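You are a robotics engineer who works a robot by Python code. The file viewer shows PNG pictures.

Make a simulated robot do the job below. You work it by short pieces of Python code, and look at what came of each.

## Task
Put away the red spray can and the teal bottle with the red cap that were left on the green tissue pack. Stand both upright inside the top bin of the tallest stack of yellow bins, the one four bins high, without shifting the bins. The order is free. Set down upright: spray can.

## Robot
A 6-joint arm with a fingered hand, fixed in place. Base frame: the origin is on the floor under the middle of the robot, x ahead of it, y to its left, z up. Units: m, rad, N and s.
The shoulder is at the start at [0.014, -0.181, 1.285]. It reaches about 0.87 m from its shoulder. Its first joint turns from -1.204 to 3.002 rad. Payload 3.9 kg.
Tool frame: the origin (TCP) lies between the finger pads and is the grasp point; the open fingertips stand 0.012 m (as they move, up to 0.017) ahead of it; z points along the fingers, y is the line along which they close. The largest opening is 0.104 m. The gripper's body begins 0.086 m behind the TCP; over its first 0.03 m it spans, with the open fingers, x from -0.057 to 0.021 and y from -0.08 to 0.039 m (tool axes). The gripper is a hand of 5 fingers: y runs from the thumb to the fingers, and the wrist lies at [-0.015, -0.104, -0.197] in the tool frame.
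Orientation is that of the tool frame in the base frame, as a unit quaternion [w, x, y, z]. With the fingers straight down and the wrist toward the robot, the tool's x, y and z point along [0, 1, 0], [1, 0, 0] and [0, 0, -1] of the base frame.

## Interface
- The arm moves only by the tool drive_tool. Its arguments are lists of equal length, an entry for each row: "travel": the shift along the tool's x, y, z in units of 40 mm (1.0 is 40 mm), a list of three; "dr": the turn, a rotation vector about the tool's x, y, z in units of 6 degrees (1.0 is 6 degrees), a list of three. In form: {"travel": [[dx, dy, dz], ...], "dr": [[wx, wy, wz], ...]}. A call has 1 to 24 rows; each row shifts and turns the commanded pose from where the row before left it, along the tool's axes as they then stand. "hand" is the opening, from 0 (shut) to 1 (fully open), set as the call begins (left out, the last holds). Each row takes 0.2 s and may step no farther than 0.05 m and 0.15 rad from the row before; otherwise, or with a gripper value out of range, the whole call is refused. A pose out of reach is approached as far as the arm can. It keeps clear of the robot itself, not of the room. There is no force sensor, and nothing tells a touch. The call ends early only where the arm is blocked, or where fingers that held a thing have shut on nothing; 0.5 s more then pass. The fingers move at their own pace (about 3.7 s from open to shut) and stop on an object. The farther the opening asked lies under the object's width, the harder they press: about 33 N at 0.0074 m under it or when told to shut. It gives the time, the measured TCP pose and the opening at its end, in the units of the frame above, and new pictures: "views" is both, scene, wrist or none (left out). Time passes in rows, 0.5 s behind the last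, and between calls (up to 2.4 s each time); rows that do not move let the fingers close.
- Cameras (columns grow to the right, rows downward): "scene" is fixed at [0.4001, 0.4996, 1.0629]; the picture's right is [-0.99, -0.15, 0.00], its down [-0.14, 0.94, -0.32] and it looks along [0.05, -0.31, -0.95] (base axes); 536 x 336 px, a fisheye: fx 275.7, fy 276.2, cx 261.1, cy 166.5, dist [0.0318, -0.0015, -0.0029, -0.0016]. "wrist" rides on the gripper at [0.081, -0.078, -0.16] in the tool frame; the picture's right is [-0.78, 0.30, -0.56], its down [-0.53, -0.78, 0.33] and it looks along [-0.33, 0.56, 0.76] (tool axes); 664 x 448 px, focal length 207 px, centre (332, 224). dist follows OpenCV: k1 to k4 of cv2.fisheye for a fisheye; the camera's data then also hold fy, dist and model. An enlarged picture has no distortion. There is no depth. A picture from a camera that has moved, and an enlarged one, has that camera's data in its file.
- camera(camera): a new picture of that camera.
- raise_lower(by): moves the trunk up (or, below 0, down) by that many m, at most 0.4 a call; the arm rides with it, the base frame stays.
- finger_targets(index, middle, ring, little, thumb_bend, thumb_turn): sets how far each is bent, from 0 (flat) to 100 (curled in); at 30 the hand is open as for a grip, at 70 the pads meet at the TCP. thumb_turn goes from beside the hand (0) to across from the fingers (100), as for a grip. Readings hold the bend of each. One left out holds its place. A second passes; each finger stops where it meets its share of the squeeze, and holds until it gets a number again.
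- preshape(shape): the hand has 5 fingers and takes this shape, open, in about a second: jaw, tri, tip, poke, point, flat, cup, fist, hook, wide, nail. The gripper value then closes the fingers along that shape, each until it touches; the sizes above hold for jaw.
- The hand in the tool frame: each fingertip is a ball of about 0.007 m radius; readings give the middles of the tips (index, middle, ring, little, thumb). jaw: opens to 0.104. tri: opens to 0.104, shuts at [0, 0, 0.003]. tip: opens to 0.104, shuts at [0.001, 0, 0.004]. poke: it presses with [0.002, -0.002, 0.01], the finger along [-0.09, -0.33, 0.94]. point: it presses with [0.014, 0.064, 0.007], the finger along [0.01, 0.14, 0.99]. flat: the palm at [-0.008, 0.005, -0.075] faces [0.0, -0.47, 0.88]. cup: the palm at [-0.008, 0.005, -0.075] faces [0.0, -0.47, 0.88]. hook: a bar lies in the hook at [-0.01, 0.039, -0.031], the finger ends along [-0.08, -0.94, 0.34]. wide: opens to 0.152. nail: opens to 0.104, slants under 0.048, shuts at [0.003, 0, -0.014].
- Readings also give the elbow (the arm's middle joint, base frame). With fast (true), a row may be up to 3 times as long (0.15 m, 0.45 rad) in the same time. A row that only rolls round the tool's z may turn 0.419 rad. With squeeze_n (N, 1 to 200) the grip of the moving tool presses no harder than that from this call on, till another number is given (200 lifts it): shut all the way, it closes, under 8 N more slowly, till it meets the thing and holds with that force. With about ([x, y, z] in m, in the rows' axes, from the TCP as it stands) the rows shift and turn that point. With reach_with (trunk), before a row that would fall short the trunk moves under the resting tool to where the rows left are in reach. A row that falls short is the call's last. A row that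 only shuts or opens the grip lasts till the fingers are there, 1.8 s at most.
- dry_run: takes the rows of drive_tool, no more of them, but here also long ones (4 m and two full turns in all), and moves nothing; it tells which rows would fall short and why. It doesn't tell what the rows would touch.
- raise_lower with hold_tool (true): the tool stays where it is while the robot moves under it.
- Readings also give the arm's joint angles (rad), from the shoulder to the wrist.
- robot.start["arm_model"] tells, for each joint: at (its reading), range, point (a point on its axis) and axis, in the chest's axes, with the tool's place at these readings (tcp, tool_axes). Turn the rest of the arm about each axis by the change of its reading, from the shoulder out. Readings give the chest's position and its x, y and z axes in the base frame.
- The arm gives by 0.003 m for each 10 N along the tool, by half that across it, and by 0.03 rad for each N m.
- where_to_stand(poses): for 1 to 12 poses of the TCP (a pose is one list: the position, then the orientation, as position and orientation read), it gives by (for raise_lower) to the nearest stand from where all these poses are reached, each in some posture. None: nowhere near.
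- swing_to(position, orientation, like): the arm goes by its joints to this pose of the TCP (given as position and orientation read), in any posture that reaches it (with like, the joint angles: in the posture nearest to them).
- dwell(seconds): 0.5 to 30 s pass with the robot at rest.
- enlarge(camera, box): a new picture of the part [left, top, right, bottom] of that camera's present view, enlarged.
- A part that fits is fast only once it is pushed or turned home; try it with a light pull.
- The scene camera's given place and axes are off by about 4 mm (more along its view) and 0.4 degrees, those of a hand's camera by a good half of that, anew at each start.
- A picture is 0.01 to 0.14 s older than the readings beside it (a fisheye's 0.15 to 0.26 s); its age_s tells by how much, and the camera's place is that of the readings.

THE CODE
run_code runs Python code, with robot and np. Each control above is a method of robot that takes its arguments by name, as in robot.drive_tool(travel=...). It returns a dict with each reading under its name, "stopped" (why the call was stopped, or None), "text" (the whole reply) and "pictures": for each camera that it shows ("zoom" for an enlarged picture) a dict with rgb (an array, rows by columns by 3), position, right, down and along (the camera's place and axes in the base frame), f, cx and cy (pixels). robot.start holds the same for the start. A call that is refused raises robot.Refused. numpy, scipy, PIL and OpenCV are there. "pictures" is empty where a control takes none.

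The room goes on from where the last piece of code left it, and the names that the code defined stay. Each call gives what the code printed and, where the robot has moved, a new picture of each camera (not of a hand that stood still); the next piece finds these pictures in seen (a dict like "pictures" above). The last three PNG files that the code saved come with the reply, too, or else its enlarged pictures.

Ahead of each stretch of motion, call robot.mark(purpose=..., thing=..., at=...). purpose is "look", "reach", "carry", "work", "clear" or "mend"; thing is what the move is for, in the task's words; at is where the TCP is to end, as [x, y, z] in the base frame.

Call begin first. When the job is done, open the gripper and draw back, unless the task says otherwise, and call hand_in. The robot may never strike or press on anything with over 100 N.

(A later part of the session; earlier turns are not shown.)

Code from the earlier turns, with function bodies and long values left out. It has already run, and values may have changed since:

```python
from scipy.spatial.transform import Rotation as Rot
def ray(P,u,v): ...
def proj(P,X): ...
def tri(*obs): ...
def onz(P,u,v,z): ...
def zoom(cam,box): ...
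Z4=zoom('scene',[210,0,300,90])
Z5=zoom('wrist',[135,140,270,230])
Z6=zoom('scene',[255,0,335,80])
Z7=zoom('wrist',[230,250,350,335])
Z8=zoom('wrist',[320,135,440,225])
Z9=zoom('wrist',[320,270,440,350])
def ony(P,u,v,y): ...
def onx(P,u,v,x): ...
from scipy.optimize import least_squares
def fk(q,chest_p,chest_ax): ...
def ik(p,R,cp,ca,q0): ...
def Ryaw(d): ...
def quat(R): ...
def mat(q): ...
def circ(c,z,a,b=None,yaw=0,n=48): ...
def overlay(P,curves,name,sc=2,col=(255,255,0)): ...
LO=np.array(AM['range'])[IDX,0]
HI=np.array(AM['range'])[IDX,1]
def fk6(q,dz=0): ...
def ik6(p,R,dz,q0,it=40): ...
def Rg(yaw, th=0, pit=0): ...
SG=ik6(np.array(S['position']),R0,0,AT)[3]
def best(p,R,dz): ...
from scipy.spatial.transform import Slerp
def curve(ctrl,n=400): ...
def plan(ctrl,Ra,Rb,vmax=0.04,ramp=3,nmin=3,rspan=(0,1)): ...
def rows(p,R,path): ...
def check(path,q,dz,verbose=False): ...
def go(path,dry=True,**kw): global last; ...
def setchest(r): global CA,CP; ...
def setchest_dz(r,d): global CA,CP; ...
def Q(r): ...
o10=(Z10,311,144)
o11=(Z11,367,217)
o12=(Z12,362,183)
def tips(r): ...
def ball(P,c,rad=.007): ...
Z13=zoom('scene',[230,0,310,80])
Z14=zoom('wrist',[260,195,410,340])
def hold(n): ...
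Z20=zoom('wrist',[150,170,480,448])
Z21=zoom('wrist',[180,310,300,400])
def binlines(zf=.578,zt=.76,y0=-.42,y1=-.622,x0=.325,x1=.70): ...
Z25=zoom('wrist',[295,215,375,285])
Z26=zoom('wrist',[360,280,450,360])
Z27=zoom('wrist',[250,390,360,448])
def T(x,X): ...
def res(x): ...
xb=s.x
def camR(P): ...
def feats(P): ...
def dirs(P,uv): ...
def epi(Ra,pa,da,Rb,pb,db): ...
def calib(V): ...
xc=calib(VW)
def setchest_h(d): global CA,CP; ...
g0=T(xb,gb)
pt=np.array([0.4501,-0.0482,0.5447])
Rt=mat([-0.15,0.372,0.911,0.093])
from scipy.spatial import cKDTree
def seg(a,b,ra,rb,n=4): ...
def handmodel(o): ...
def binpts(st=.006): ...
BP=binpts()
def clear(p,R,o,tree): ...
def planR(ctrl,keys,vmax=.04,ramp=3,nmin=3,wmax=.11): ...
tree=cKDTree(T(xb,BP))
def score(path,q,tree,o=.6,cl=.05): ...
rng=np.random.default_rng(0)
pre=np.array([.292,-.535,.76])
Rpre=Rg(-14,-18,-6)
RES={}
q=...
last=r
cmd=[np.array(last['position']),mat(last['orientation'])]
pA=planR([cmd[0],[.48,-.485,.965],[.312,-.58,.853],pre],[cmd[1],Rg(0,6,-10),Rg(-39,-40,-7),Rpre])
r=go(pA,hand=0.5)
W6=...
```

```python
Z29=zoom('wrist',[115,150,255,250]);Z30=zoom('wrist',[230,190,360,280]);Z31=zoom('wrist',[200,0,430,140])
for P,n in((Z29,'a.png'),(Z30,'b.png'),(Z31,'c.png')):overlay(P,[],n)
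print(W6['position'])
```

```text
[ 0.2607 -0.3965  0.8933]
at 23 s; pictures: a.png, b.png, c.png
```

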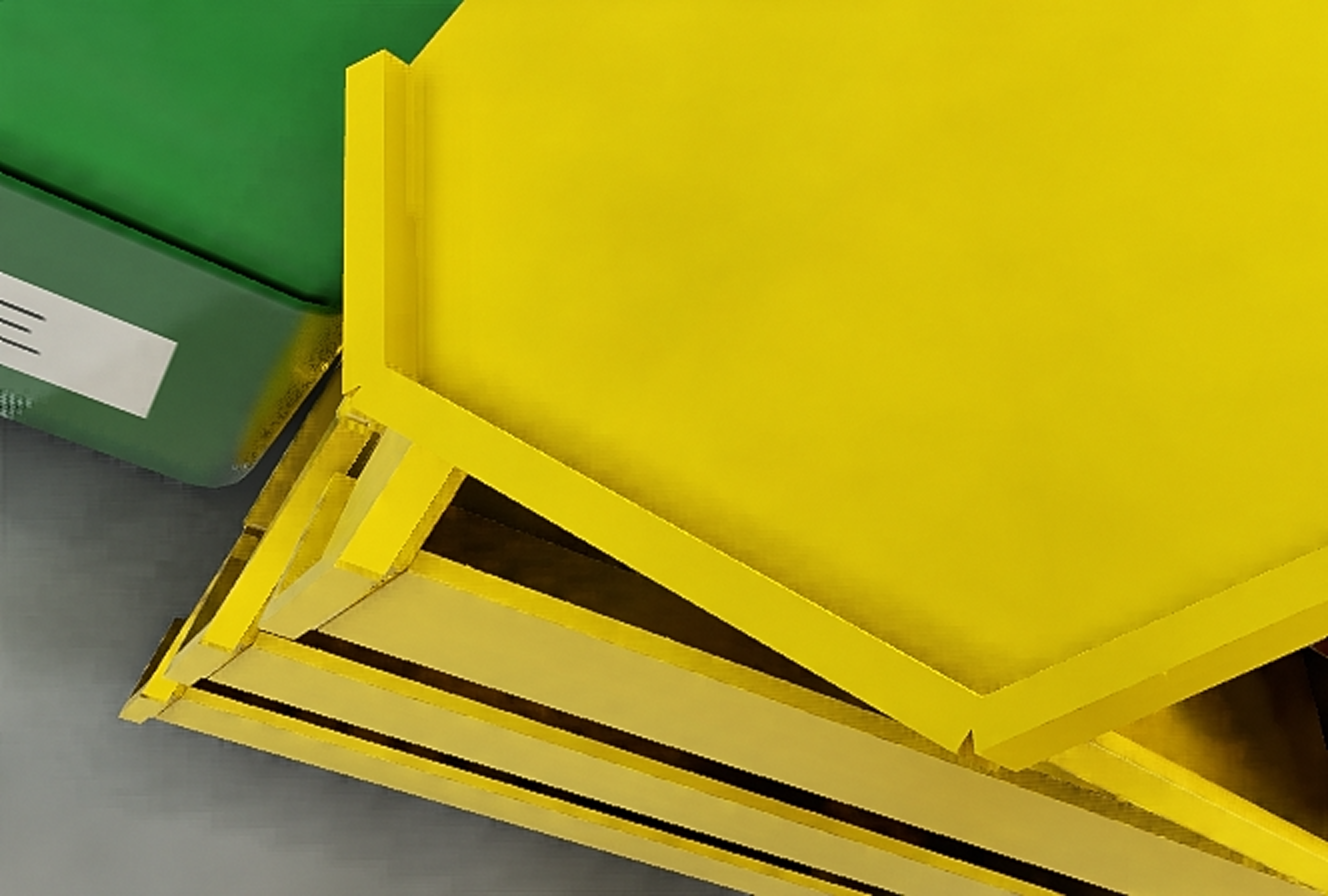

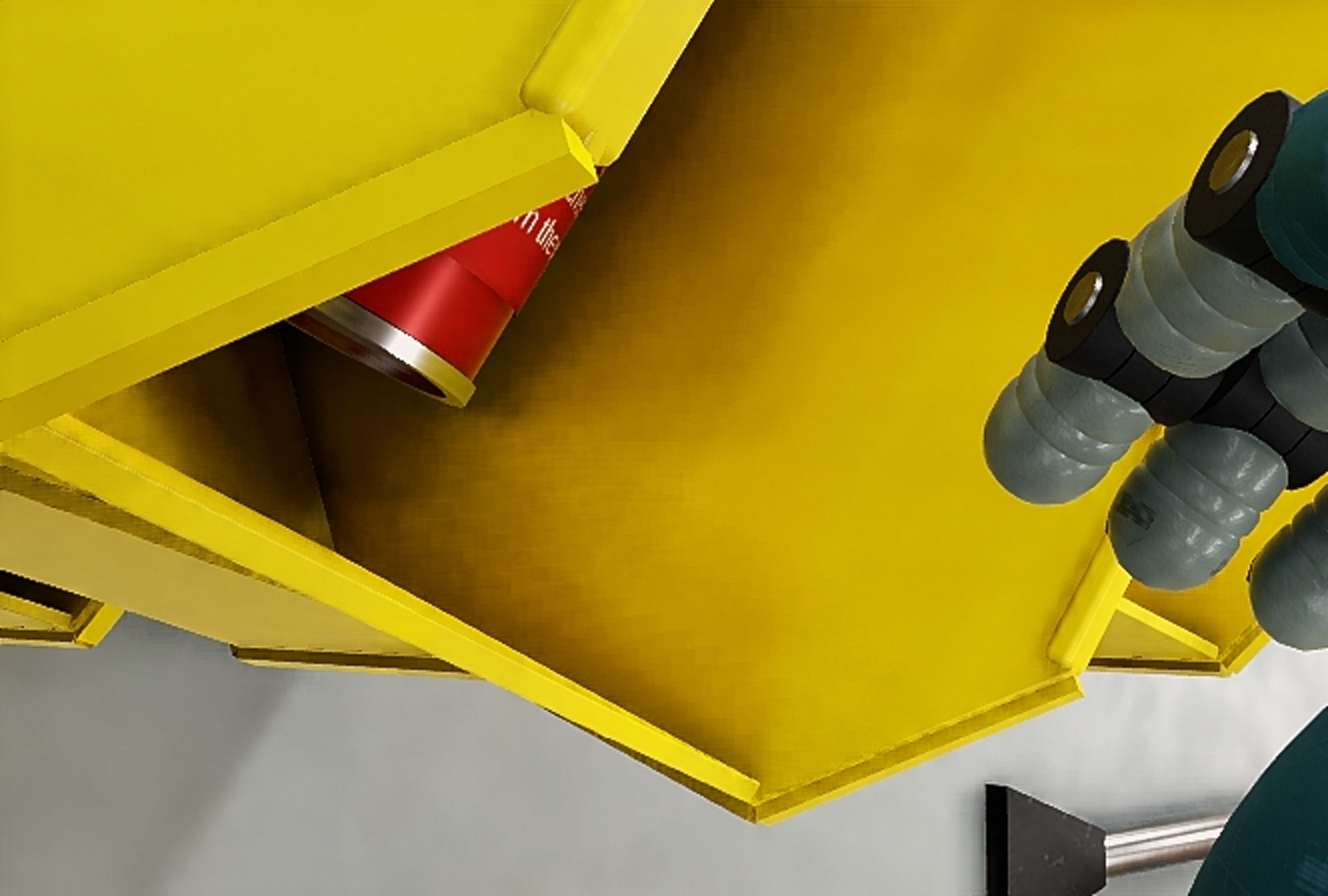

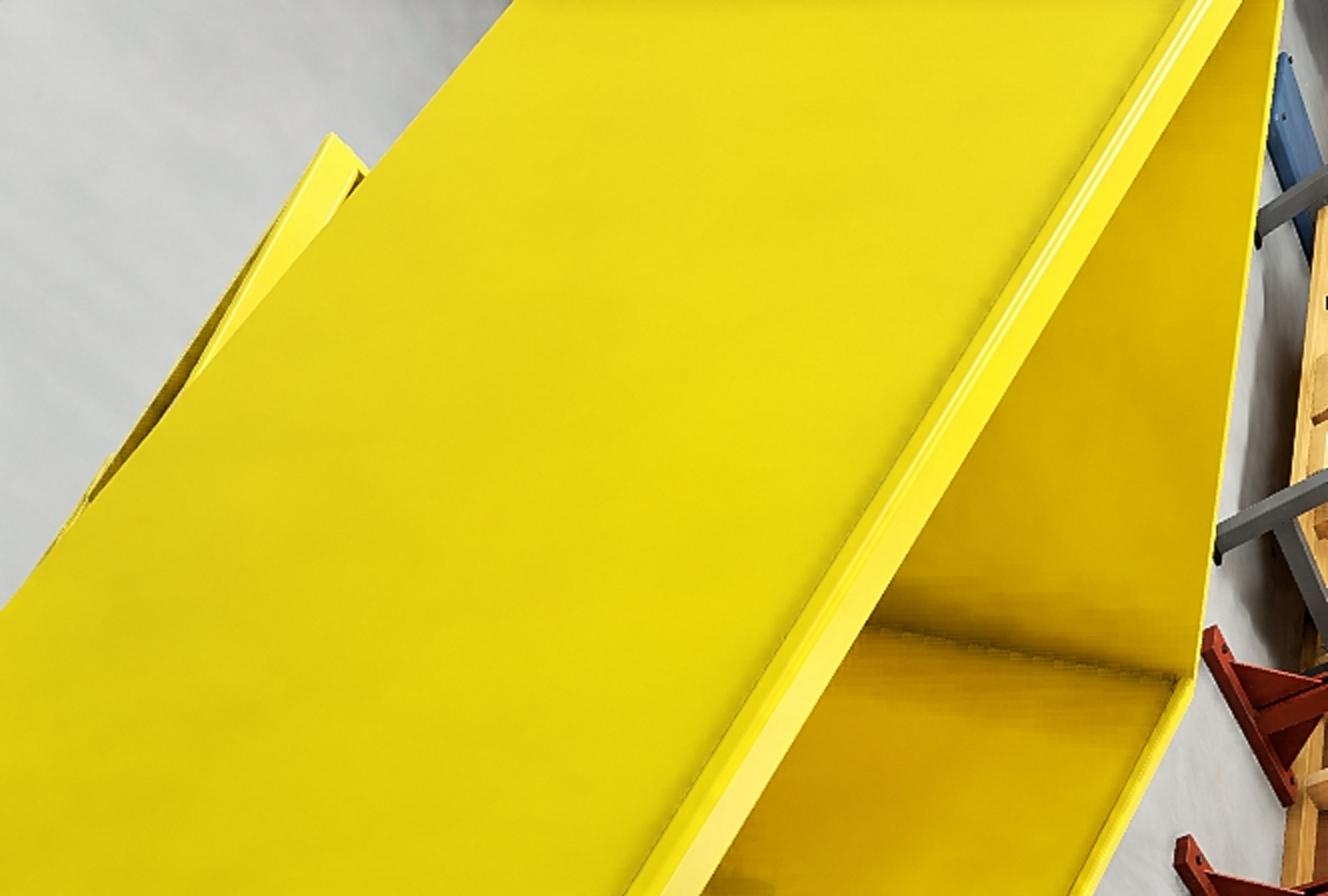

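```python
GN=['W','wi','H','c1','zl','L','xC','zC','xD','zD','xF','zF','xH','wr']
G0=np.array([.111,.103,.19,.041,.149,.384,.042,.006,.042,.19,.009,.149,.047,.100]);GS=np.array([.005]*14);GS[10]=.002
def LM(n,g):
    g=dict(zip(GN,g));W,wi,H,L=g['W'],g['wi'],g['H'],g['L']
    return np.array({'A':(0,W,g['zl']),'B':(0,W,g['c1']),'C':(g['xC'],W,g['zC']),'D':(g['xD'],W,g['zD']),'E':(L,W,H),'F':(g['xF'],-wi,g['zF']),'G':(L-.004,-g['wr'],H-.002),'H':(g['xH'],-g['wr'],H-.002),'I':(L,W,0),'J':(g['xF'],-wi,g['c1']+.002),'K':(0,-g['wr'],g['c1']),'E2':(L,-W,H),'A2':(0,-W,g['zl']),'F2':(g['xF'],wi,g['zF'])}[n])
# obs: (pose key, landmark, picture, u, v)
OB=[('t','A',Z29,478.5,376),('t','B',Z29,176,200),('t','C',Z29,192.5,24.5),('t','D',Z30,285,74.5),('t','F',Z30,379,391),('t','G',Z31,591.5,339),('t','H',Z30,531,325),('t','K',Z30,116,327.5),
('t','A',Z21,80,375),('t','B',Z21,123,200),('t','C',Z21,212,82),('t','D',Z21,199,332),('t','F',Z27,160,418),('t','G',Z26,315,108),('t','H',Z27,303,402),('t','I',Z25,226,110),('t','J',Z27,107,175),
('3n','A',Z29,167.5,281.5),('3n','B',Z29,129.5,311),('3n','E',Z31,165.5,66),('2','A',Z29,101.5,320),('2','B',Z29,82.5,337),('1','A',Z29,71,346.5),('1','B',Z29,59.5,358),
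('4','A',Z7,486,196),('3','A',Z7,277,240),('2','A',Z7,160,263),('1','A',Z7,86,278),('4','B',Z7,349,226),('3','B',Z7,202,253),('2','B',Z7,114,272),('1','B',Z7,55,285),('4','C',Z7,349,149),('4','E',Z8,311,54),('3','E',Z8,103,235),('4','F',Z9,452,328),('4','G',Z8,563,290),('4','K',Z9,258,334),('1','K',Z7,283,386),
('2','A',Z6,383,78),('1','A',Z6,332,298),('2','B',Z6,352,214),('1','B',Z6,309,397)]
FREE={'can':[(Z4,365,232),(Z5,139,157),o10,o11,o12],'lab1':[(Z4,246,271),(Z5,459,321)],'lab2':[(Z4,241,166),(Z5,483,262)],'bot':[(Z5,565,63),(Z20,189,77)]}
def fixcam(P,xw,xs):
    x=xs if abs(P['position'][1]-.4996)<1e-3 else xw
    R=camR(P);R2=R@Rot.from_rotvec(x[:3]).as_matrix()
    return dict(P,right=R2[:,0],down=R2[:,1],along=R2[:,2],position=P['position']+R@x[3:6])
def BA(keys6):
    names=[('g',G0,GS),('w',np.r_[xc[:3],0,0,0],[.003]*3+[.0025]*3),('s',np.zeros(6),[.007]*3+[.004,.004,.008]),('st',np.array([.321,-.521,0]),[.02,.02,.02]),('3n',np.zeros(3),[.004,.004,.015])]
    names+=[(k,v,[.5]*3+[.1]*3) for k,v in keys6.items()]+[('f'+k,tri(*v)[0],[.05]*3) for k,v in FREE.items()]
    x0=np.concatenate([n[1] for n in names]);sg=np.concatenate([n[2] for n in names]);ix=np.cumsum([0]+[len(n[1]) for n in names])
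    un=lambda x:{n[0]:x[ix[i]:ix[i+1]] for i,n in enumerate(names)}
    def f(y):
        D=un(x0+y*sg);e=[]
        for k,n,P,u,v in OB:
            X=place(D,k,LM(n,D['g']));P2=fixcam(P,D['w'],D['s']);d=np.linalg.norm(X-P2['position'])
            e+=list(np.cross(ray(P2,u,v)[1],X-P2['position'])/(.0007+.001*d))
        for k,L in FREE.items():
            for P,u,v in L:
                X=D['f'+k];P2=fixcam(P,D['w'],D['s']);d=np.linalg.norm(X-P2['position'])
                e+=list(np.cross(ray(P2,u,v)[1],X-P2['position'])/(.0007+.001*d))
        return np.r_[e,y]
    s=least_squares(f,np.zeros(len(x0)),loss='soft_l1',f_scale=1.5)
    sd=un(np.sqrt(np.diag(np.linalg.inv(s.jac.T@s.jac)))*sg);D=un(x0+s.x*sg)
    for k in D:print(k,D[k].round(4),'+-',sd[k].round(4))
    e=np.linalg.norm(s.fun[:-len(x0)].reshape(-1,3),axis=1)
    print([(o[0],o[1],round(float(v),1)) for o,v in zip(OB,e) if v>1.5],e[len(OB):].round(1))
    return D
def place(D,k,X):
    if k[0] in'1234':
        s=D['st']+(D['3n'] if k=='3n' else 0)
        return Rot.from_rotvec([0,0,s[2]]).apply(X)+[s[0],s[1],(int(k[0])-1)*D['g'][2]]
    return Rot.from_rotvec(D[k][:3]).apply(X)+D[k][3:]
K6={'t':np.r_[xb[:3],T(xb,[.321,-.521,.565])]}
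D=BA(K6)
W=D['g'][0];L=D['g'][5];H=D['g'][2]
for X in((.04,W-.004,0),(L,W-.004,0),(.04,-W+.004,0),(L,-W+.004,0)):print(np.round(X,3),place(D,'t',X).round(3),place(D,'4',X).round(3))
```

```text
g [0.1088 0.101  0.1898 0.0423 0.1508 0.3802 0.0403 0.003  0.0459 0.1942
 0.0069 0.1472 0.0502 0.0993] +- [0.0031 0.0032 0.0005 0.0016 0.0016 0.0016 0.0009 0.0021 0.0011 0.0019
 0.0009 0.0014 0.0011 0.0031]
w [ 0.0007 -0.0045  0.0042 -0.0006 -0.0009 -0.0052] +- [0.0018 0.0018 0.0015 0.0017 0.0018 0.0009]
s [-0.0058  0.001   0.005  -0.0009  0.0015 -0.0027] +- [0.0036 0.0037 0.0058 0.0031 0.0038 0.006 ]
st [ 0.3175 -0.513   0.0008] +- [0.002  0.0035 0.0033]
3n [-0.0026 -0.0046  0.0069] +- [0.0011 0.0011 0.0045]
t [ 0.4893 -0.2587 -0.0476  0.3314 -0.4748  0.5269] +- [0.0065 0.005  0.0037 0.002  0.0032 0.0022]
fcan [ 0.4477 -0.0464  0.5186] +- [0.0019 0.0015 0.0027]
flab1 [ 0.5389 -0.1732  0.349 ] +- [0.0025 0.0022 0.0035]
flab2 [ 0.5391 -0.1726  0.434 ] +- [0.0026 0.0021 0.0033]
fbot [ 0.5815 -0.1631  0.5835] +- [0.0027 0.0022 0.0036]
[('t', 'K', 16.5), ('t', 'H', 1.5), ('t', 'I', 2.8), ('4', 'K', 2.0)] [0.5 0.  0.4 0.8 0.4 0.5 0.5 1.1 1.  0.2 0.3]
[0.04  0.105 0.   ] [ 0.368 -0.387  0.586] [ 0.357 -0.408  0.569]
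[0.38  0.105 0.   ] [ 0.697 -0.423  0.665] [ 0.698 -0.408  0.569]
[ 0.04  -0.105  0.   ] [ 0.372 -0.572  0.487] [ 0.358 -0.618  0.569]
[ 0.38  -0.105  0.   ] [ 0.701 -0.608  0.567] [ 0.698 -0.618  0.569]
at 23 s; pictures: none, as the robot has not moved
```

```python
OB=[(('3n',)+o[1:] if o[:2]==('t','K') else o) for o in OB]
D=BA(K6);W=D['g'][0];L=D['g'][5];H=D['g'][2]
FC=lambda P:fixcam(P,D['w'],D['s'])
Rt_=Rot.from_rotvec(D['t'][:3]).as_matrix();tt=D['t'][3:]
gl=np.array([.005,-.022,.118]);g0=Rt_@gl+tt
Rrel=Rg(0,-30,0)@Rot.from_euler('x',11,degrees=True).as_matrix()
Rrel2=Rg(0,-30,0)@Rot.from_euler('x',7,degrees=True).as_matrix()
Rs=Rt_@Rrel;print(g0,Rs.round(2))
bl=np.array([L-.005,-W+.004,0]);bw=Rt_@bl+tt
aw=place(D,'3n',[.046,.100,H]);print('a in bin',Rt_.T@(aw-tt),'far rail in bin',Rt_.T@(place(D,'3n',[.046,-.100,H])-tt))
Rlev=Rot.from_euler('yz',[.018,-.012]).as_matrix()
sl=Slerp([0,1],Rot.from_matrix([Rt_,Rlev]));sr=Slerp([0,1],Rot.from_matrix([Rrel,Rrel2]))
def binat(s):
    R=sl(s).as_matrix();return R,bw+[.001*s,0,0]-R@bl
for s in np.linspace(0,1,9):
    R,t=binat(s);print(round(s,2),(R@gl+t).round(3),'a',(R.T@(aw-t)).round(3),'far',(R.T@(place(D,'3n',[.046,-.100,H])-t)).round(3))
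BPl=BP-[.321,-.521,.565];tree=cKDTree(BPl@Rt_.T+tt)
up=Rt_[:,2]
pB=planR([cmd[0],g0+up*.075+[0,.02,0],g0],[cmd[1],Rs,Rs],vmax=.025,ramp=2)
print(check(pB,Q(last),0,True)[1]);print([clear(p,R,.5,tree) for p,R in pB])
```

```text
g [0.109  0.0999 0.1898 0.0431 0.1514 0.3797 0.0399 0.0028 0.0461 0.1952
 0.006  0.148  0.0492 0.1004] +- [0.0031 0.0032 0.0005 0.0014 0.0015 0.0015 0.0009 0.0021 0.0011 0.0019
 0.0009 0.0014 0.0011 0.0031]
w [ 0.0007 -0.0042  0.0038 -0.0005 -0.0005 -0.0052] +- [0.0018 0.0018 0.0015 0.0017 0.0017 0.0008]
s [-0.0053  0.0014  0.0049 -0.0009  0.0015 -0.0026] +- [0.0035 0.0037 0.0058 0.0031 0.0038 0.006 ]
st [ 0.3173 -0.5135  0.002 ] +- [0.002  0.0035 0.0033]
3n [-0.0028 -0.0047  0.0062] +- [0.0009 0.001  0.0042]
t [ 0.4844 -0.2633 -0.0434  0.3325 -0.4761  0.5257] +- [0.0065 0.0048 0.0037 0.0019 0.0032 0.0022]
fcan [ 0.4476 -0.047   0.5186] +- [0.0018 0.0015 0.0026]
flab1 [ 0.5386 -0.1738  0.3492] +- [0.0025 0.0022 0.0034]
flab2 [ 0.5388 -0.1731  0.4341] +- [0.0026 0.0021 0.0032]
fbot [ 0.5815 -0.1635  0.583 ] +- [0.0027 0.0022 0.0036]
[('t', 'I', 2.9), ('4', 'G', 1.9)] [0.4 0.3 0.5 0.7 0.4 0.5 0.4 1.  0.9 0.3 0.3]
[ 0.30708948 -0.54967212  0.61719354] [[ 0.11  0.99  0.05]
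 [ 0.99 -0.11 -0.03]
 [-0.02  0.05 -1.  ]]
a in bin [0.03069967 0.07136252 0.00373304] far rail in bin [ 0.05296682 -0.10560732  0.09420873]
0.0 [ 0.307 -0.55   0.617] a [0.031 0.071 0.004] far [ 0.053 -0.106  0.094]
0.12 [ 0.309 -0.548  0.627] a [0.031 0.072 0.003] far [ 0.05  -0.11   0.083]
0.25 [ 0.311 -0.546  0.637] a [0.031 0.073 0.001] far [ 0.047 -0.113  0.071]
0.38 [ 0.314 -0.543  0.647] a [0.032 0.075 0.   ] far [ 0.045 -0.116  0.059]
0.5 [ 0.316 -0.54   0.657] a [ 0.032  0.076 -0.   ] far [ 0.043 -0.118  0.047]
0.62 [ 0.32  -0.536  0.666] a [ 0.033  0.077 -0.001] far [ 0.041 -0.12   0.034]
0.75 [ 0.323 -0.531  0.675] a [ 0.034  0.078 -0.002] far [ 0.04  -0.12   0.022]
0.88 [ 0.327 -0.526  0.683] a [ 0.034  0.079 -0.003] far [ 0.039 -0.12   0.009]
1.0 [ 0.331 -0.52   0.691] a [ 0.035  0.081 -0.003] far [ 0.039 -0.119 -0.003]
[ 0.292 -0.537  0.755] [-0.65  1.05  1.8   0.19 -0.74  0.83] 0.0 0.044 -1.0 [-0.06 -0.47  1.1 ]
[ 0.291 -0.541  0.742] [-0.64  1.02  1.74  0.21 -0.63  0.8 ] 0.0 0.048 -1.0 [-0.06 -0.46  1.09]
[ 0.291 -0.547  0.721] [-0.6   0.96  1.64  0.29 -0.5   0.67] 0.0001 0.051 -1.0 [-0.07 -0.45  1.07]
[ 0.292 -0.551  0.7  ] [-0.54  0.9   1.55  0.44 -0.4   0.48] 0.0001 0.049 -1.0 [-0.06 -0.44  1.06]
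[ 0.294 -0.554  0.678] [-0.47  0.85  1.47  0.64 -0.35  0.23] 0.0001 0.043 -1.0 [-0.06 -0.43  1.04]
[ 0.298 -0.554  0.657] [-0.39  0.81  1.38  0.85 -0.34 -0.03] 0.0001 0.038 -1.0 [-0.05 -0.42  1.02]
[ 0.302 -0.553  0.636] [-0.31  0.76  1.28  1.02 -0.34 -0.26] 0.0 0.035 -1.0 [-0.03 -0.41  1.01]
[ 0.306 -0.551  0.622] [-0.25  0.73  1.22  1.1  -0.35 -0.38] 0.0 0.034 -1.0 [-0.02 -0.4   1.  ]
[ 0.307 -0.55   0.617] [-0.23  0.72  1.19  1.11 -0.35 -0.41] 0.0 0.034 -1.0 [-0.02 -0.4   1.  ]
n 9 err 0.0001 sv 0.034 marg 0.51 dq 0.26
[[0.043, 0.067], [0.042, 0.061], [0.044, 0.053], [0.042, 0.048], [0.031, 0.046], [0.026, 0.049], [0.024, 0.044], [0.022, 0.034], [0.019, 0.031]]
at 23 s; pictures: none, as the robot has not moved
```

```python
robot.mark(purpose='mend',thing='top yellow bin',at=g0.round(3).tolist())
r=go(pB)
def blines(R,t):
    g=dict(zip(GN,D['g']));wi=.102
    prof=[(L-.004,H),(.047,H),(.005,.148),(.005,.044),(.043,.005),(L-.004,.005),(L-.004,H)];o=[]
    for y in(wi,-wi):o.append(np.array([[x,y,z] for x,z in prof]))
    for x,z in prof[2:]:o.append(np.array([[x,wi,z],[x,-wi,z]]))
    return [l@R.T+t for l in o]
Z32=zoom('wrist',[190,130,430,350]);overlay(FC(Z32),blines(Rt_,tt),'a.png',col=(0,0,255))
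```

```text
t: 26.1
position: [0.3073, -0.5481, 0.6178]
orientation: [0.029, 0.745, 0.666, 0.01]
finger_gap: 0.0517
shape: jaw
bend: [50.0, 50.0, 50.0, 50.0, 50.0, 100.0]
fingertips: [[0.0065, 0.0333, 0.0035], [-0.0106, 0.033, 0.0048], [-0.0279, 0.0342, 0.0003], [-0.0423, 0.0352, -0.0129], [-0.0001, -0.034, 0.0031]]
joint angles: [-0.246, 0.717, 0.0, 1.218, 1.054, -0.347, -0.353]
elbow: [-0.0212, -0.3978, 0.9955]
joints allow a turn about the tool's z of: [0.0, 0.0]
trunk travel left (down, up): [-0.348, 0.109]
chest position: [-0.0221, -0.0044, 1.2448]
chest axes: [[0.9995, 0.0001, -0.0322], [0.0, 1.0, 0.0039], [0.0322, -0.0039, 0.9995]]
stopped None err [0.0002 0.0016 0.0006] [-0.1  -0.35 -0.01]
at 26 s; pictures: scene, wrist, a.png
```

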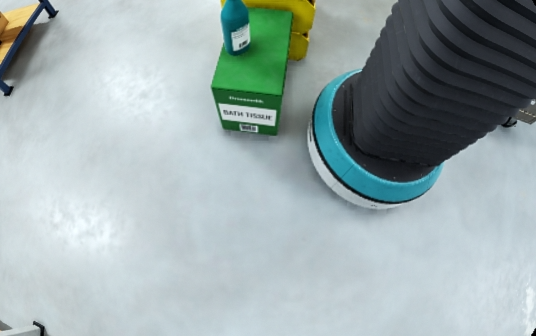

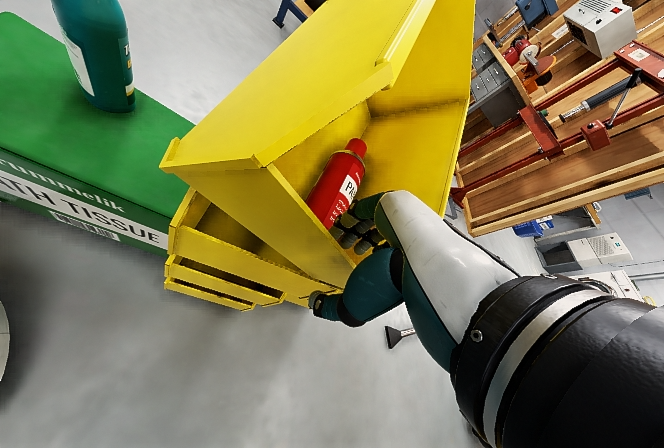

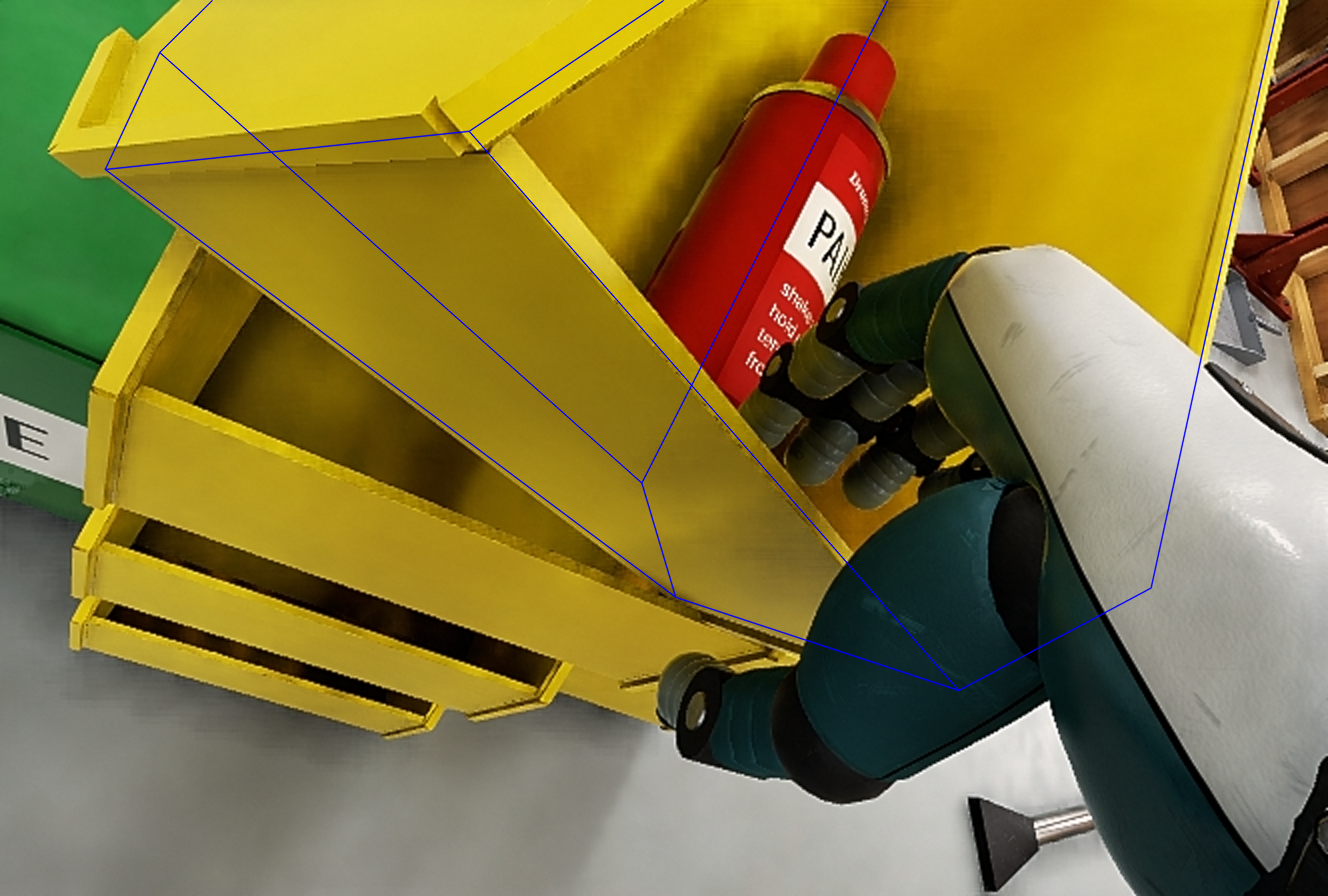

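```python
gl=np.array([.007,-.022,.118])
def toolat(s):
    R,t=binat(s);return R@gl+t,R@sr(s).as_matrix()
r=go([toolat(0)]+[toolat(0)]*3,dry=False,hand=0.0,squeeze_n=200)
if not r['stopped']:
    Z33=zoom('wrist',[190,130,430,350]);overlay(FC(Z33),blines(Rt_,tt),'a.png',col=(0,0,255))
    r=go([toolat(s) for s in(.03,.08,.15,.23,.31,.39,.46,.52,.55)])
    Z34=zoom('wrist',[170,60,500,350]);overlay(FC(Z34),blines(*binat(.55)),'b.png',col=(0,0,255))
```

```text
t: 27.4
position: [0.3091, -0.5478, 0.6193]
orientation: [0.029, 0.745, 0.666, 0.01]
finger_gap: 0.0242
shape: jaw
bend: [62.0, 64.0, 64.0, 65.0, 59.0, 100.0]
fingertips: [[0.0059, 0.0179, 0.0037], [-0.0111, 0.0152, 0.0043], [-0.0278, 0.0158, 0.0011], [-0.0426, 0.0168, -0.0119], [0.0005, -0.0216, 0.0031]]
joint angles: [-0.243, 0.717, 0.0, 1.22, 1.049, -0.351, -0.347]
elbow: [-0.02, -0.3981, 0.9955]
joints allow a turn about the tool's z of: [0.0, 0.0]
trunk travel left (down, up): [-0.348, 0.109]
chest position: [-0.0222, -0.0044, 1.2448]
chest axes: [[0.9995, 0.0001, -0.0322], [0.0, 1.0, 0.0039], [0.0322, -0.0039, 0.9995]]
stopped None err [0.0001 0.0021 0.0016] [-0.1  -0.35 -0.01]
t: 31.1
position: [0.3195, -0.5362, 0.6627]
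orientation: [0.087, 0.725, 0.673, -0.122]
finger_gap: 0.0
shape: jaw
bend: [71.0, 71.0, 71.0, 72.0, 68.0, 100.0]
fingertips: [[0.006, 0.004, 0.0026], [-0.0113, 0.0031, 0.0039], [-0.0277, 0.0041, 0.0002], [-0.0428, 0.0021, -0.0113], [-0.001, -0.0087, 0.0025]]
joint angles: [-0.316, 0.658, 0.0, 1.447, 0.218, -0.545, 0.223]
elbow: [-0.044, -0.3837, 0.9849]
joints allow a turn about the tool's z of: [2.793, -1.92]
trunk travel left (down, up): [-0.348, 0.109]
chest position: [-0.0223, -0.0045, 1.2448]
chest axes: [[0.9995, 0.0, -0.0321], [0.0002, 1.0, 0.004], [0.0321, -0.004, 0.9995]]
stopped None err [-0.0002  0.0019  0.0019] [ 0.18 -0.24  0.2 ]
at 31 s; pictures: scene, wrist, a.png, b.png
```

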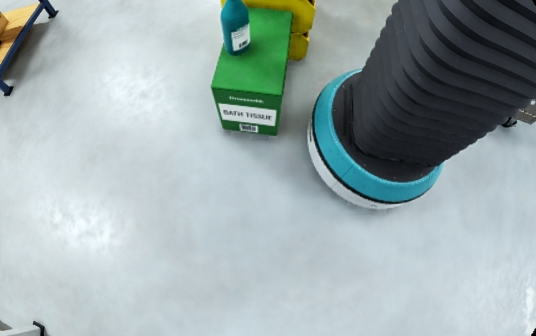

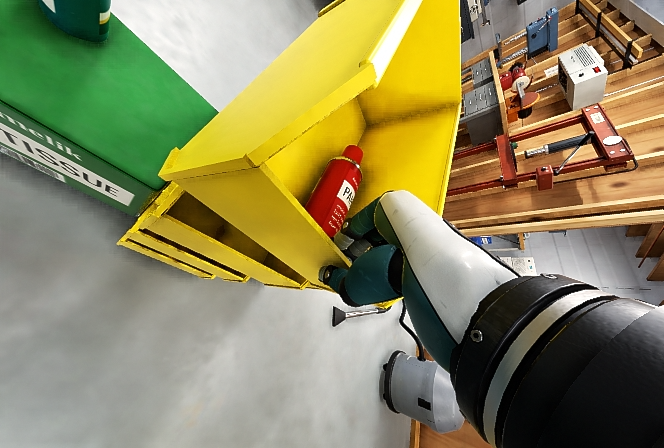

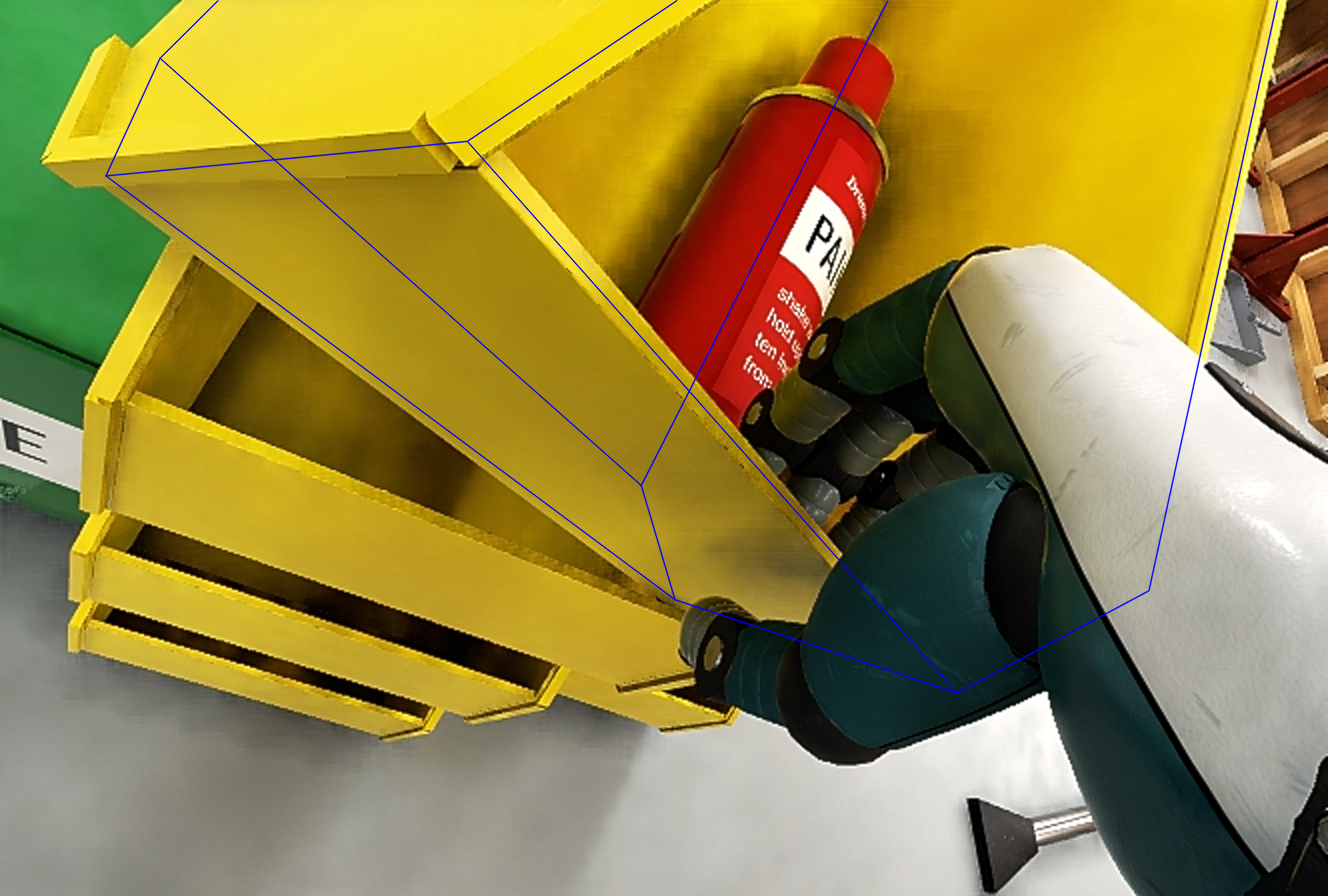

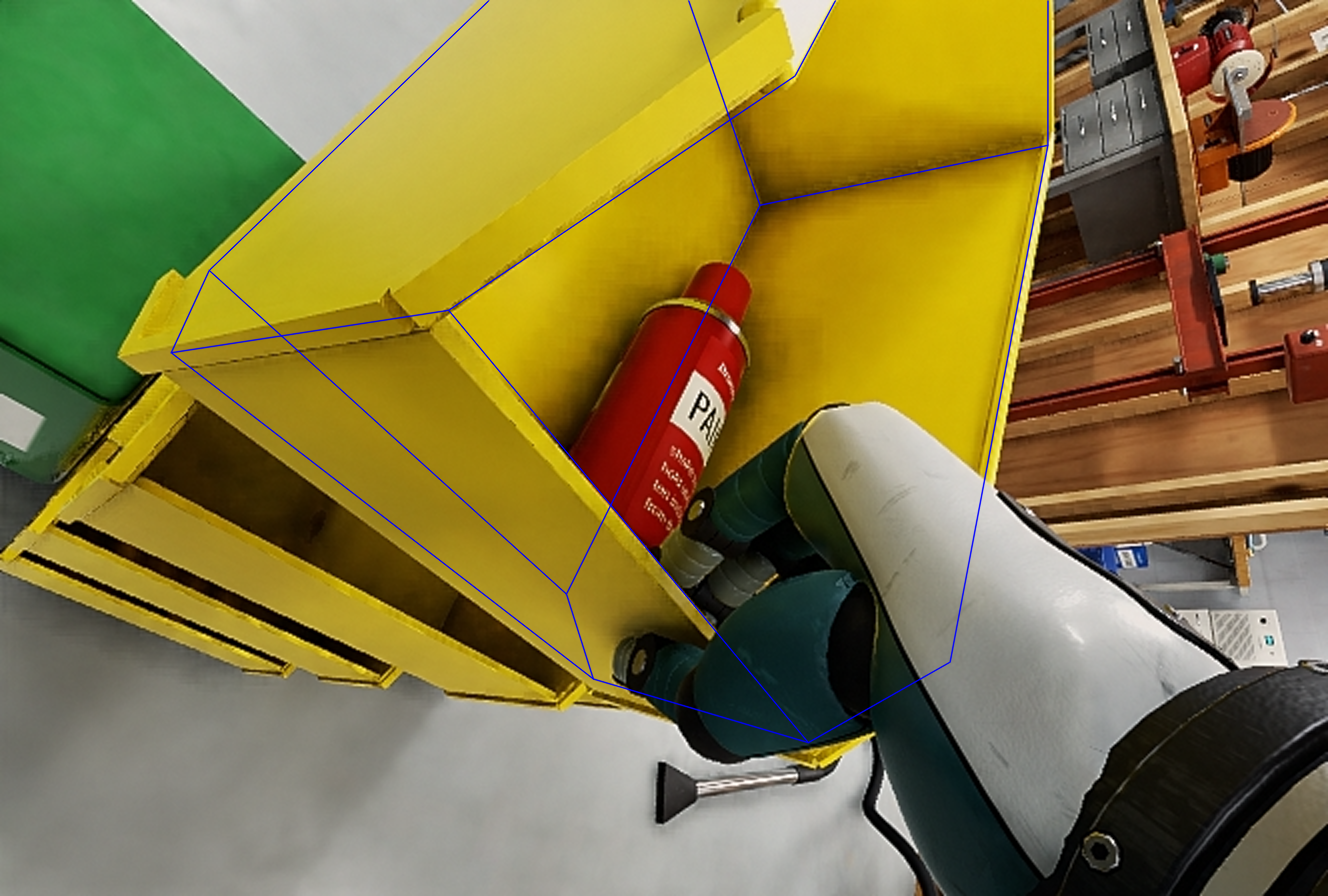

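```python
ss=(.59,.66,.74,.82,.89,.95,.99,1.0)
r=go([(toolat(s)[0]+np.array([.001,0,.001])*(s-.55)/.45,toolat(s)[1]) for s in ss])
Z35=zoom('wrist',[90,0,500,350]);overlay(FC(Z35),blines(*binat(1)),'b.png',col=(0,0,255))
Z36=zoom('wrist',[70,130,250,260]);overlay(FC(Z36),[],'a.png')
Z37=zoom('wrist',[220,230,350,315]);overlay(FC(Z37),[],'c.png')
```

```text
t: 33.2
position: [0.3344, -0.5171, 0.6919]
orientation: [0.133, 0.696, 0.668, -0.228]
finger_gap: 0.0
shape: jaw
bend: [71.0, 71.0, 71.0, 72.0, 68.0, 100.0]
fingertips: [[0.006, 0.004, 0.0026], [-0.0101, 0.0041, 0.0044], [-0.0277, 0.0041, 0.0002], [-0.0447, 0.0015, -0.0119], [-0.001, -0.0087, 0.0025]]
joint angles: [-0.253, 0.548, 0.0, 1.548, -0.093, -0.805, 0.202]
elbow: [-0.0309, -0.3514, 0.9675]
joints allow a turn about the tool's z of: [2.793, -2.443]
trunk travel left (down, up): [-0.348, 0.109]
chest position: [-0.0223, -0.005, 1.2447]
chest axes: [[0.9995, 0.0, -0.0326], [0.0001, 1.0, 0.0039], [0.0326, -0.0039, 0.9995]]
stopped None err [ 0.0005  0.0032 -0.0004] [ 0.33 -0.25 -0.02]
at 33 s; pictures: scene, wrist, b.png, a.png, c.png
```

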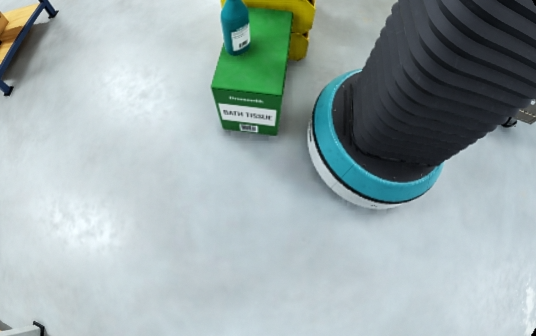

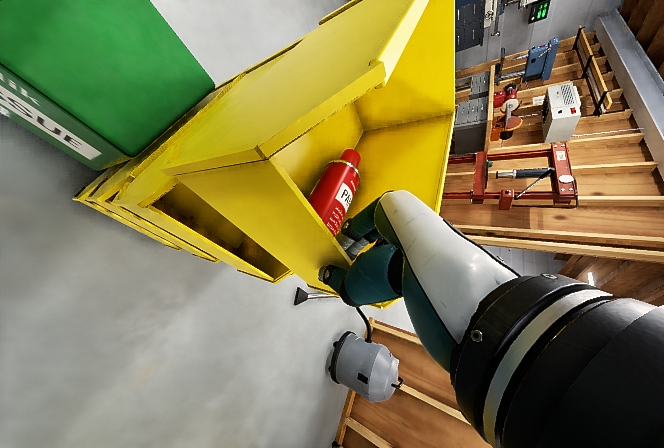

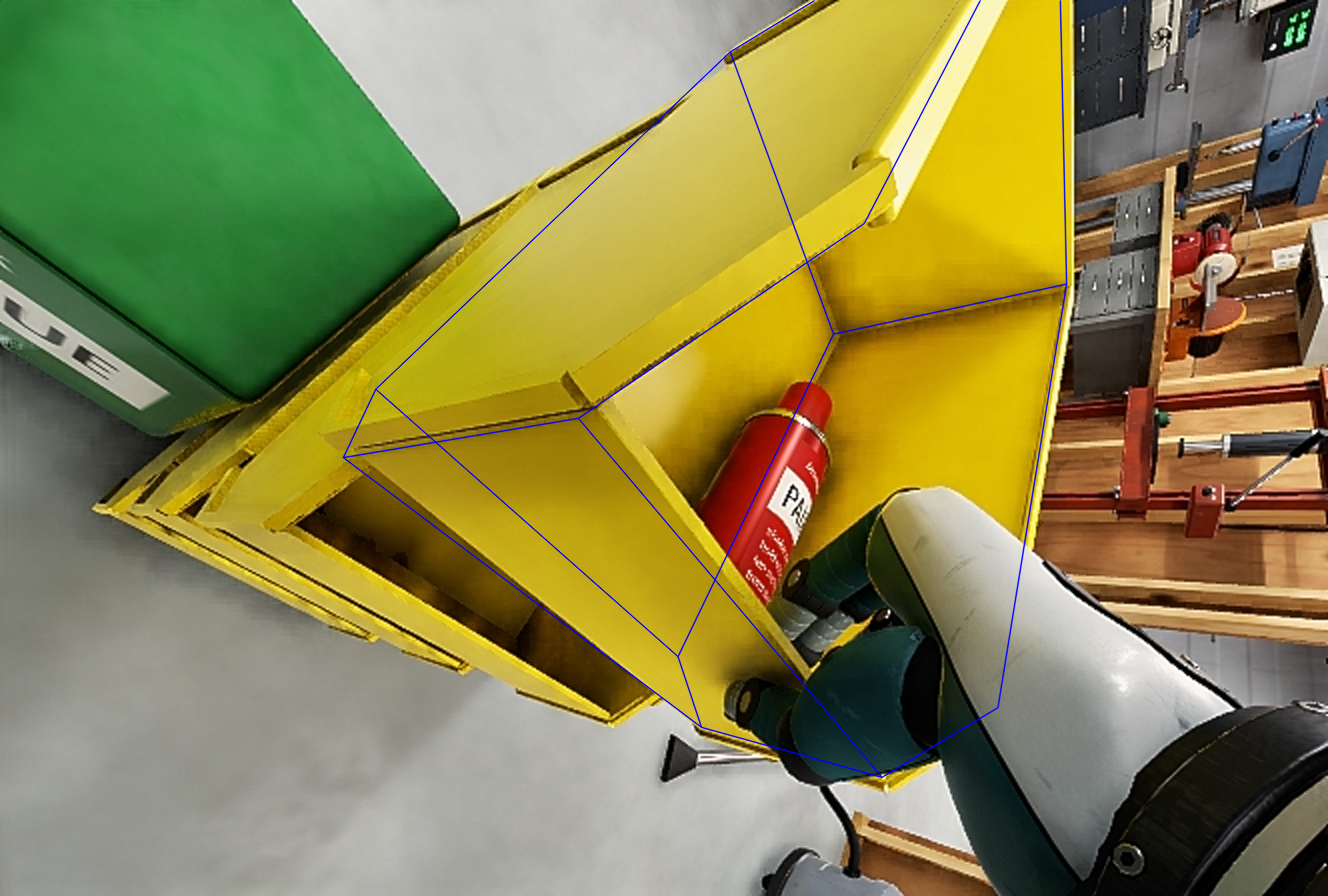

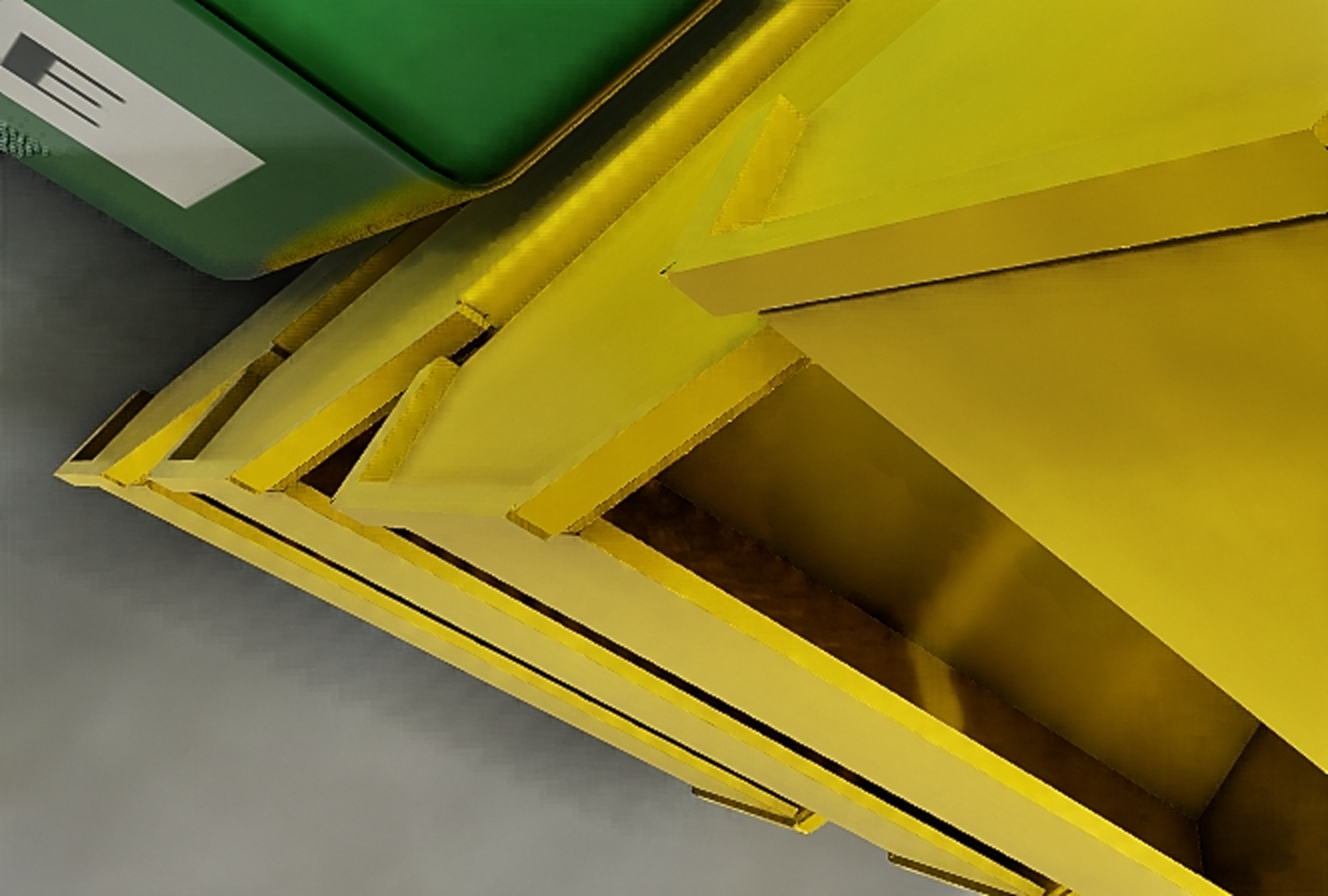

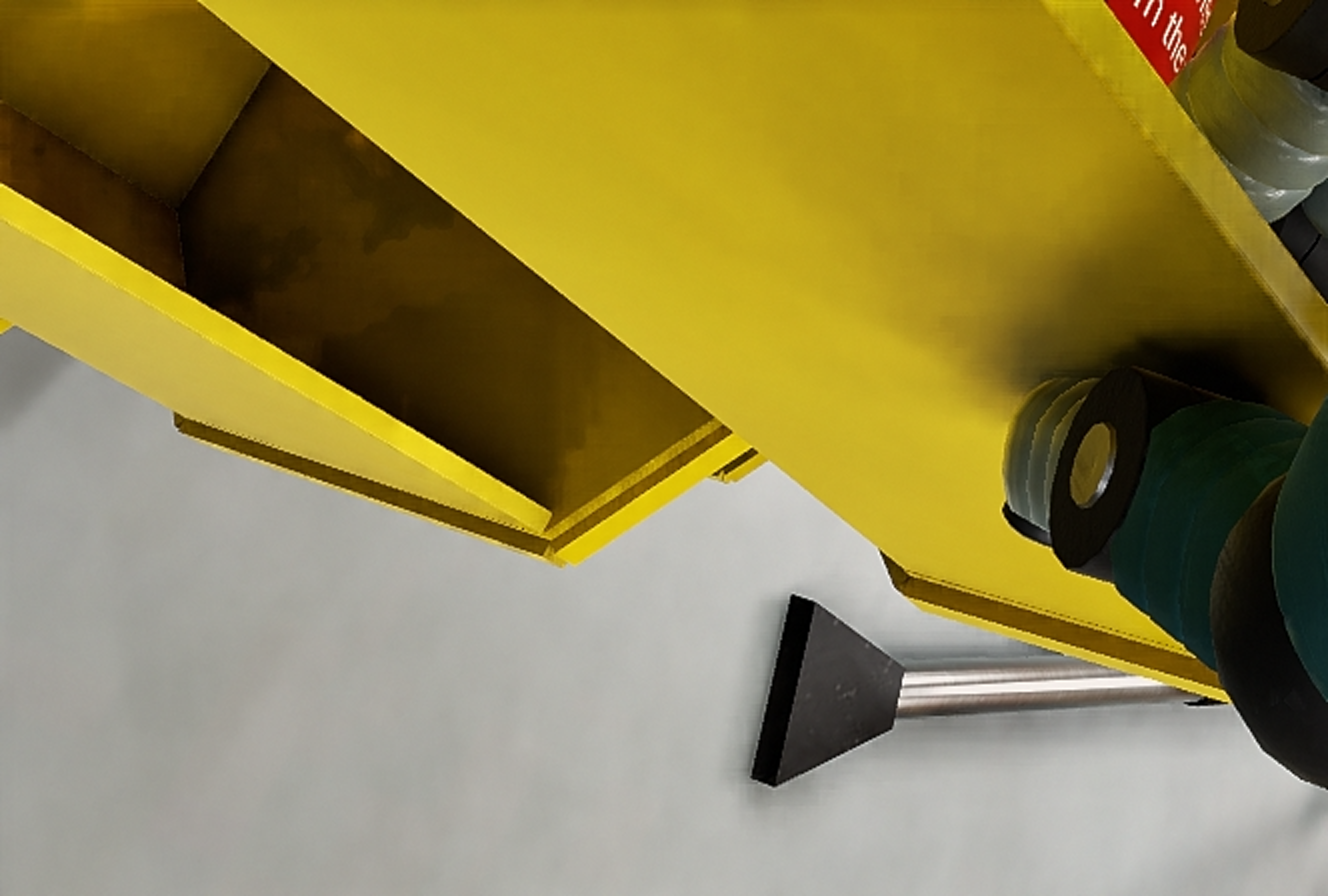

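```python
h=lambda P,u,v:(P,u/2,v/2)
OB+=[('u','B',*h(Z36,668,274)),('u','A',*h(Z35,561,373)),('u','C',*h(Z36,781,95)),('u','K',*h(Z37,898,588)),('u','G',*h(Z35,1068,285)),('u','I',*h(Z35,726,54)),('u','D',*h(Z35,889,161)),
('3n','B',*h(Z36,331,502)),('3n','A',*h(Z36,506,515)),('3n','C',*h(Z36,437,357)),('3n','K',*h(Z37,176,428)),('3n','F',*h(Z37,552,514)),
('2','B',*h(Z36,149,476)),('2','A',*h(Z36,229,478)),('2','C',*h(Z36,262,353)),('2','K',*h(Z36,889,859)),('1','B',*h(Z36,55,474)),('1','A',*h(Z36,102,475)),('1','C',*h(Z36,139,390)),('1','K',*h(Z36,692,795)),
('3n','B',*h(Z32,83,500)),('3n','A',*h(Z32,91,390)),('3n','K',*h(Z32,621,687)),('2','B',*h(Z32,72,594)),('2','A',*h(Z32,73,548)),('1','B',*h(Z32,70,648)),('1','A',*h(Z32,71,621)),('2','K',*h(Z32,468,718)),('1','K',*h(Z32,384,736)),
('t','B',*h(Z32,50,152)),('t','A',*h(Z32,421,113)),('t','C',*h(Z32,121,28))]
R_,t_=binat(1);K6['u']=np.r_[Rot.from_matrix(R_).as_rotvec(),t_]
D=BA(K6);W=D['g'][0];L=D['g'][5];H=D['g'][2]
for X in((.04,W-.004,0),(L,W-.004,0),(.04,-W+.004,0),(L,-W+.004,0)):print(np.round(X,3),place(D,'u',X).round(4),place(D,'3n',np.add(X,[0,0,H])).round(4),place(D,'4',X).round(4))
```

```text
g [0.1097 0.1002 0.1895 0.043  0.1502 0.3808 0.0403 0.0032 0.0455 0.1941
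 0.0059 0.1479 0.049  0.1009] +- [0.003  0.0031 0.0003 0.0011 0.0012 0.0013 0.0006 0.0016 0.0009 0.0013
 0.0007 0.0013 0.0011 0.003 ]
w [ 0.0018 -0.0026  0.003  -0.002  -0.0007 -0.0058] +- [0.0013 0.0013 0.001  0.0011 0.0012 0.0007]
s [-0.0051  0.0006  0.0043 -0.0002  0.0017 -0.0012] +- [0.0035 0.0036 0.0057 0.003  0.0039 0.0058]
st [ 0.3182 -0.5142  0.003 ] +- [0.0013 0.0032 0.0024]
3n [-0.0023 -0.0042  0.0078] +- [0.0005 0.0006 0.0032]
t [ 0.4893 -0.2637 -0.0423  0.3327 -0.4753  0.5258] +- [0.0045 0.0041 0.003  0.0014 0.0029 0.0017]
u [-0.0074  0.0198 -0.029   0.3275 -0.498   0.5739] +- [0.0049 0.0047 0.0032 0.0015 0.0033 0.0015]
fcan [ 0.4471 -0.0461  0.5183] +- [0.0014 0.0012 0.0025]
flab1 [ 0.5388 -0.1731  0.3491] +- [0.0021 0.0018 0.0033]
flab2 [ 0.5389 -0.1722  0.434 ] +- [0.0022 0.0018 0.0031]
fbot [ 0.5818 -0.1623  0.5827] +- [0.0024 0.0019 0.0034]
[('t', 'I', 3.9), ('4', 'G', 2.5), ('u', 'G', 2.4), ('u', 'I', 2.6), ('u', 'D', 1.7), ('2', 'C', 3.9), ('2', 'K', 1.6), ('1', 'K', 1.7)] [0.8 0.2 0.4 0.9 0.4 0.6 0.5 1.1 1.  0.3 0.3]
[0.04  0.106 0.   ] [ 0.3705 -0.3935  0.5723] [ 0.3547 -0.4123  0.5686] [ 0.3579 -0.4083  0.5686]
[0.381 0.106 0.   ] [ 0.7111 -0.4034  0.5656] [ 0.6955 -0.4086  0.5686] [ 0.6986 -0.4073  0.5686]
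[ 0.04  -0.106  0.   ] [ 0.3644 -0.6048  0.5739] [ 0.357  -0.6237  0.5686] [ 0.3585 -0.6198  0.5686]
[ 0.381 -0.106  0.   ] [ 0.7049 -0.6147  0.5672] [ 0.6977 -0.62    0.5686] [ 0.6992 -0.6187  0.5686]
at 33 s; pictures: none, as the robot has not moved
```

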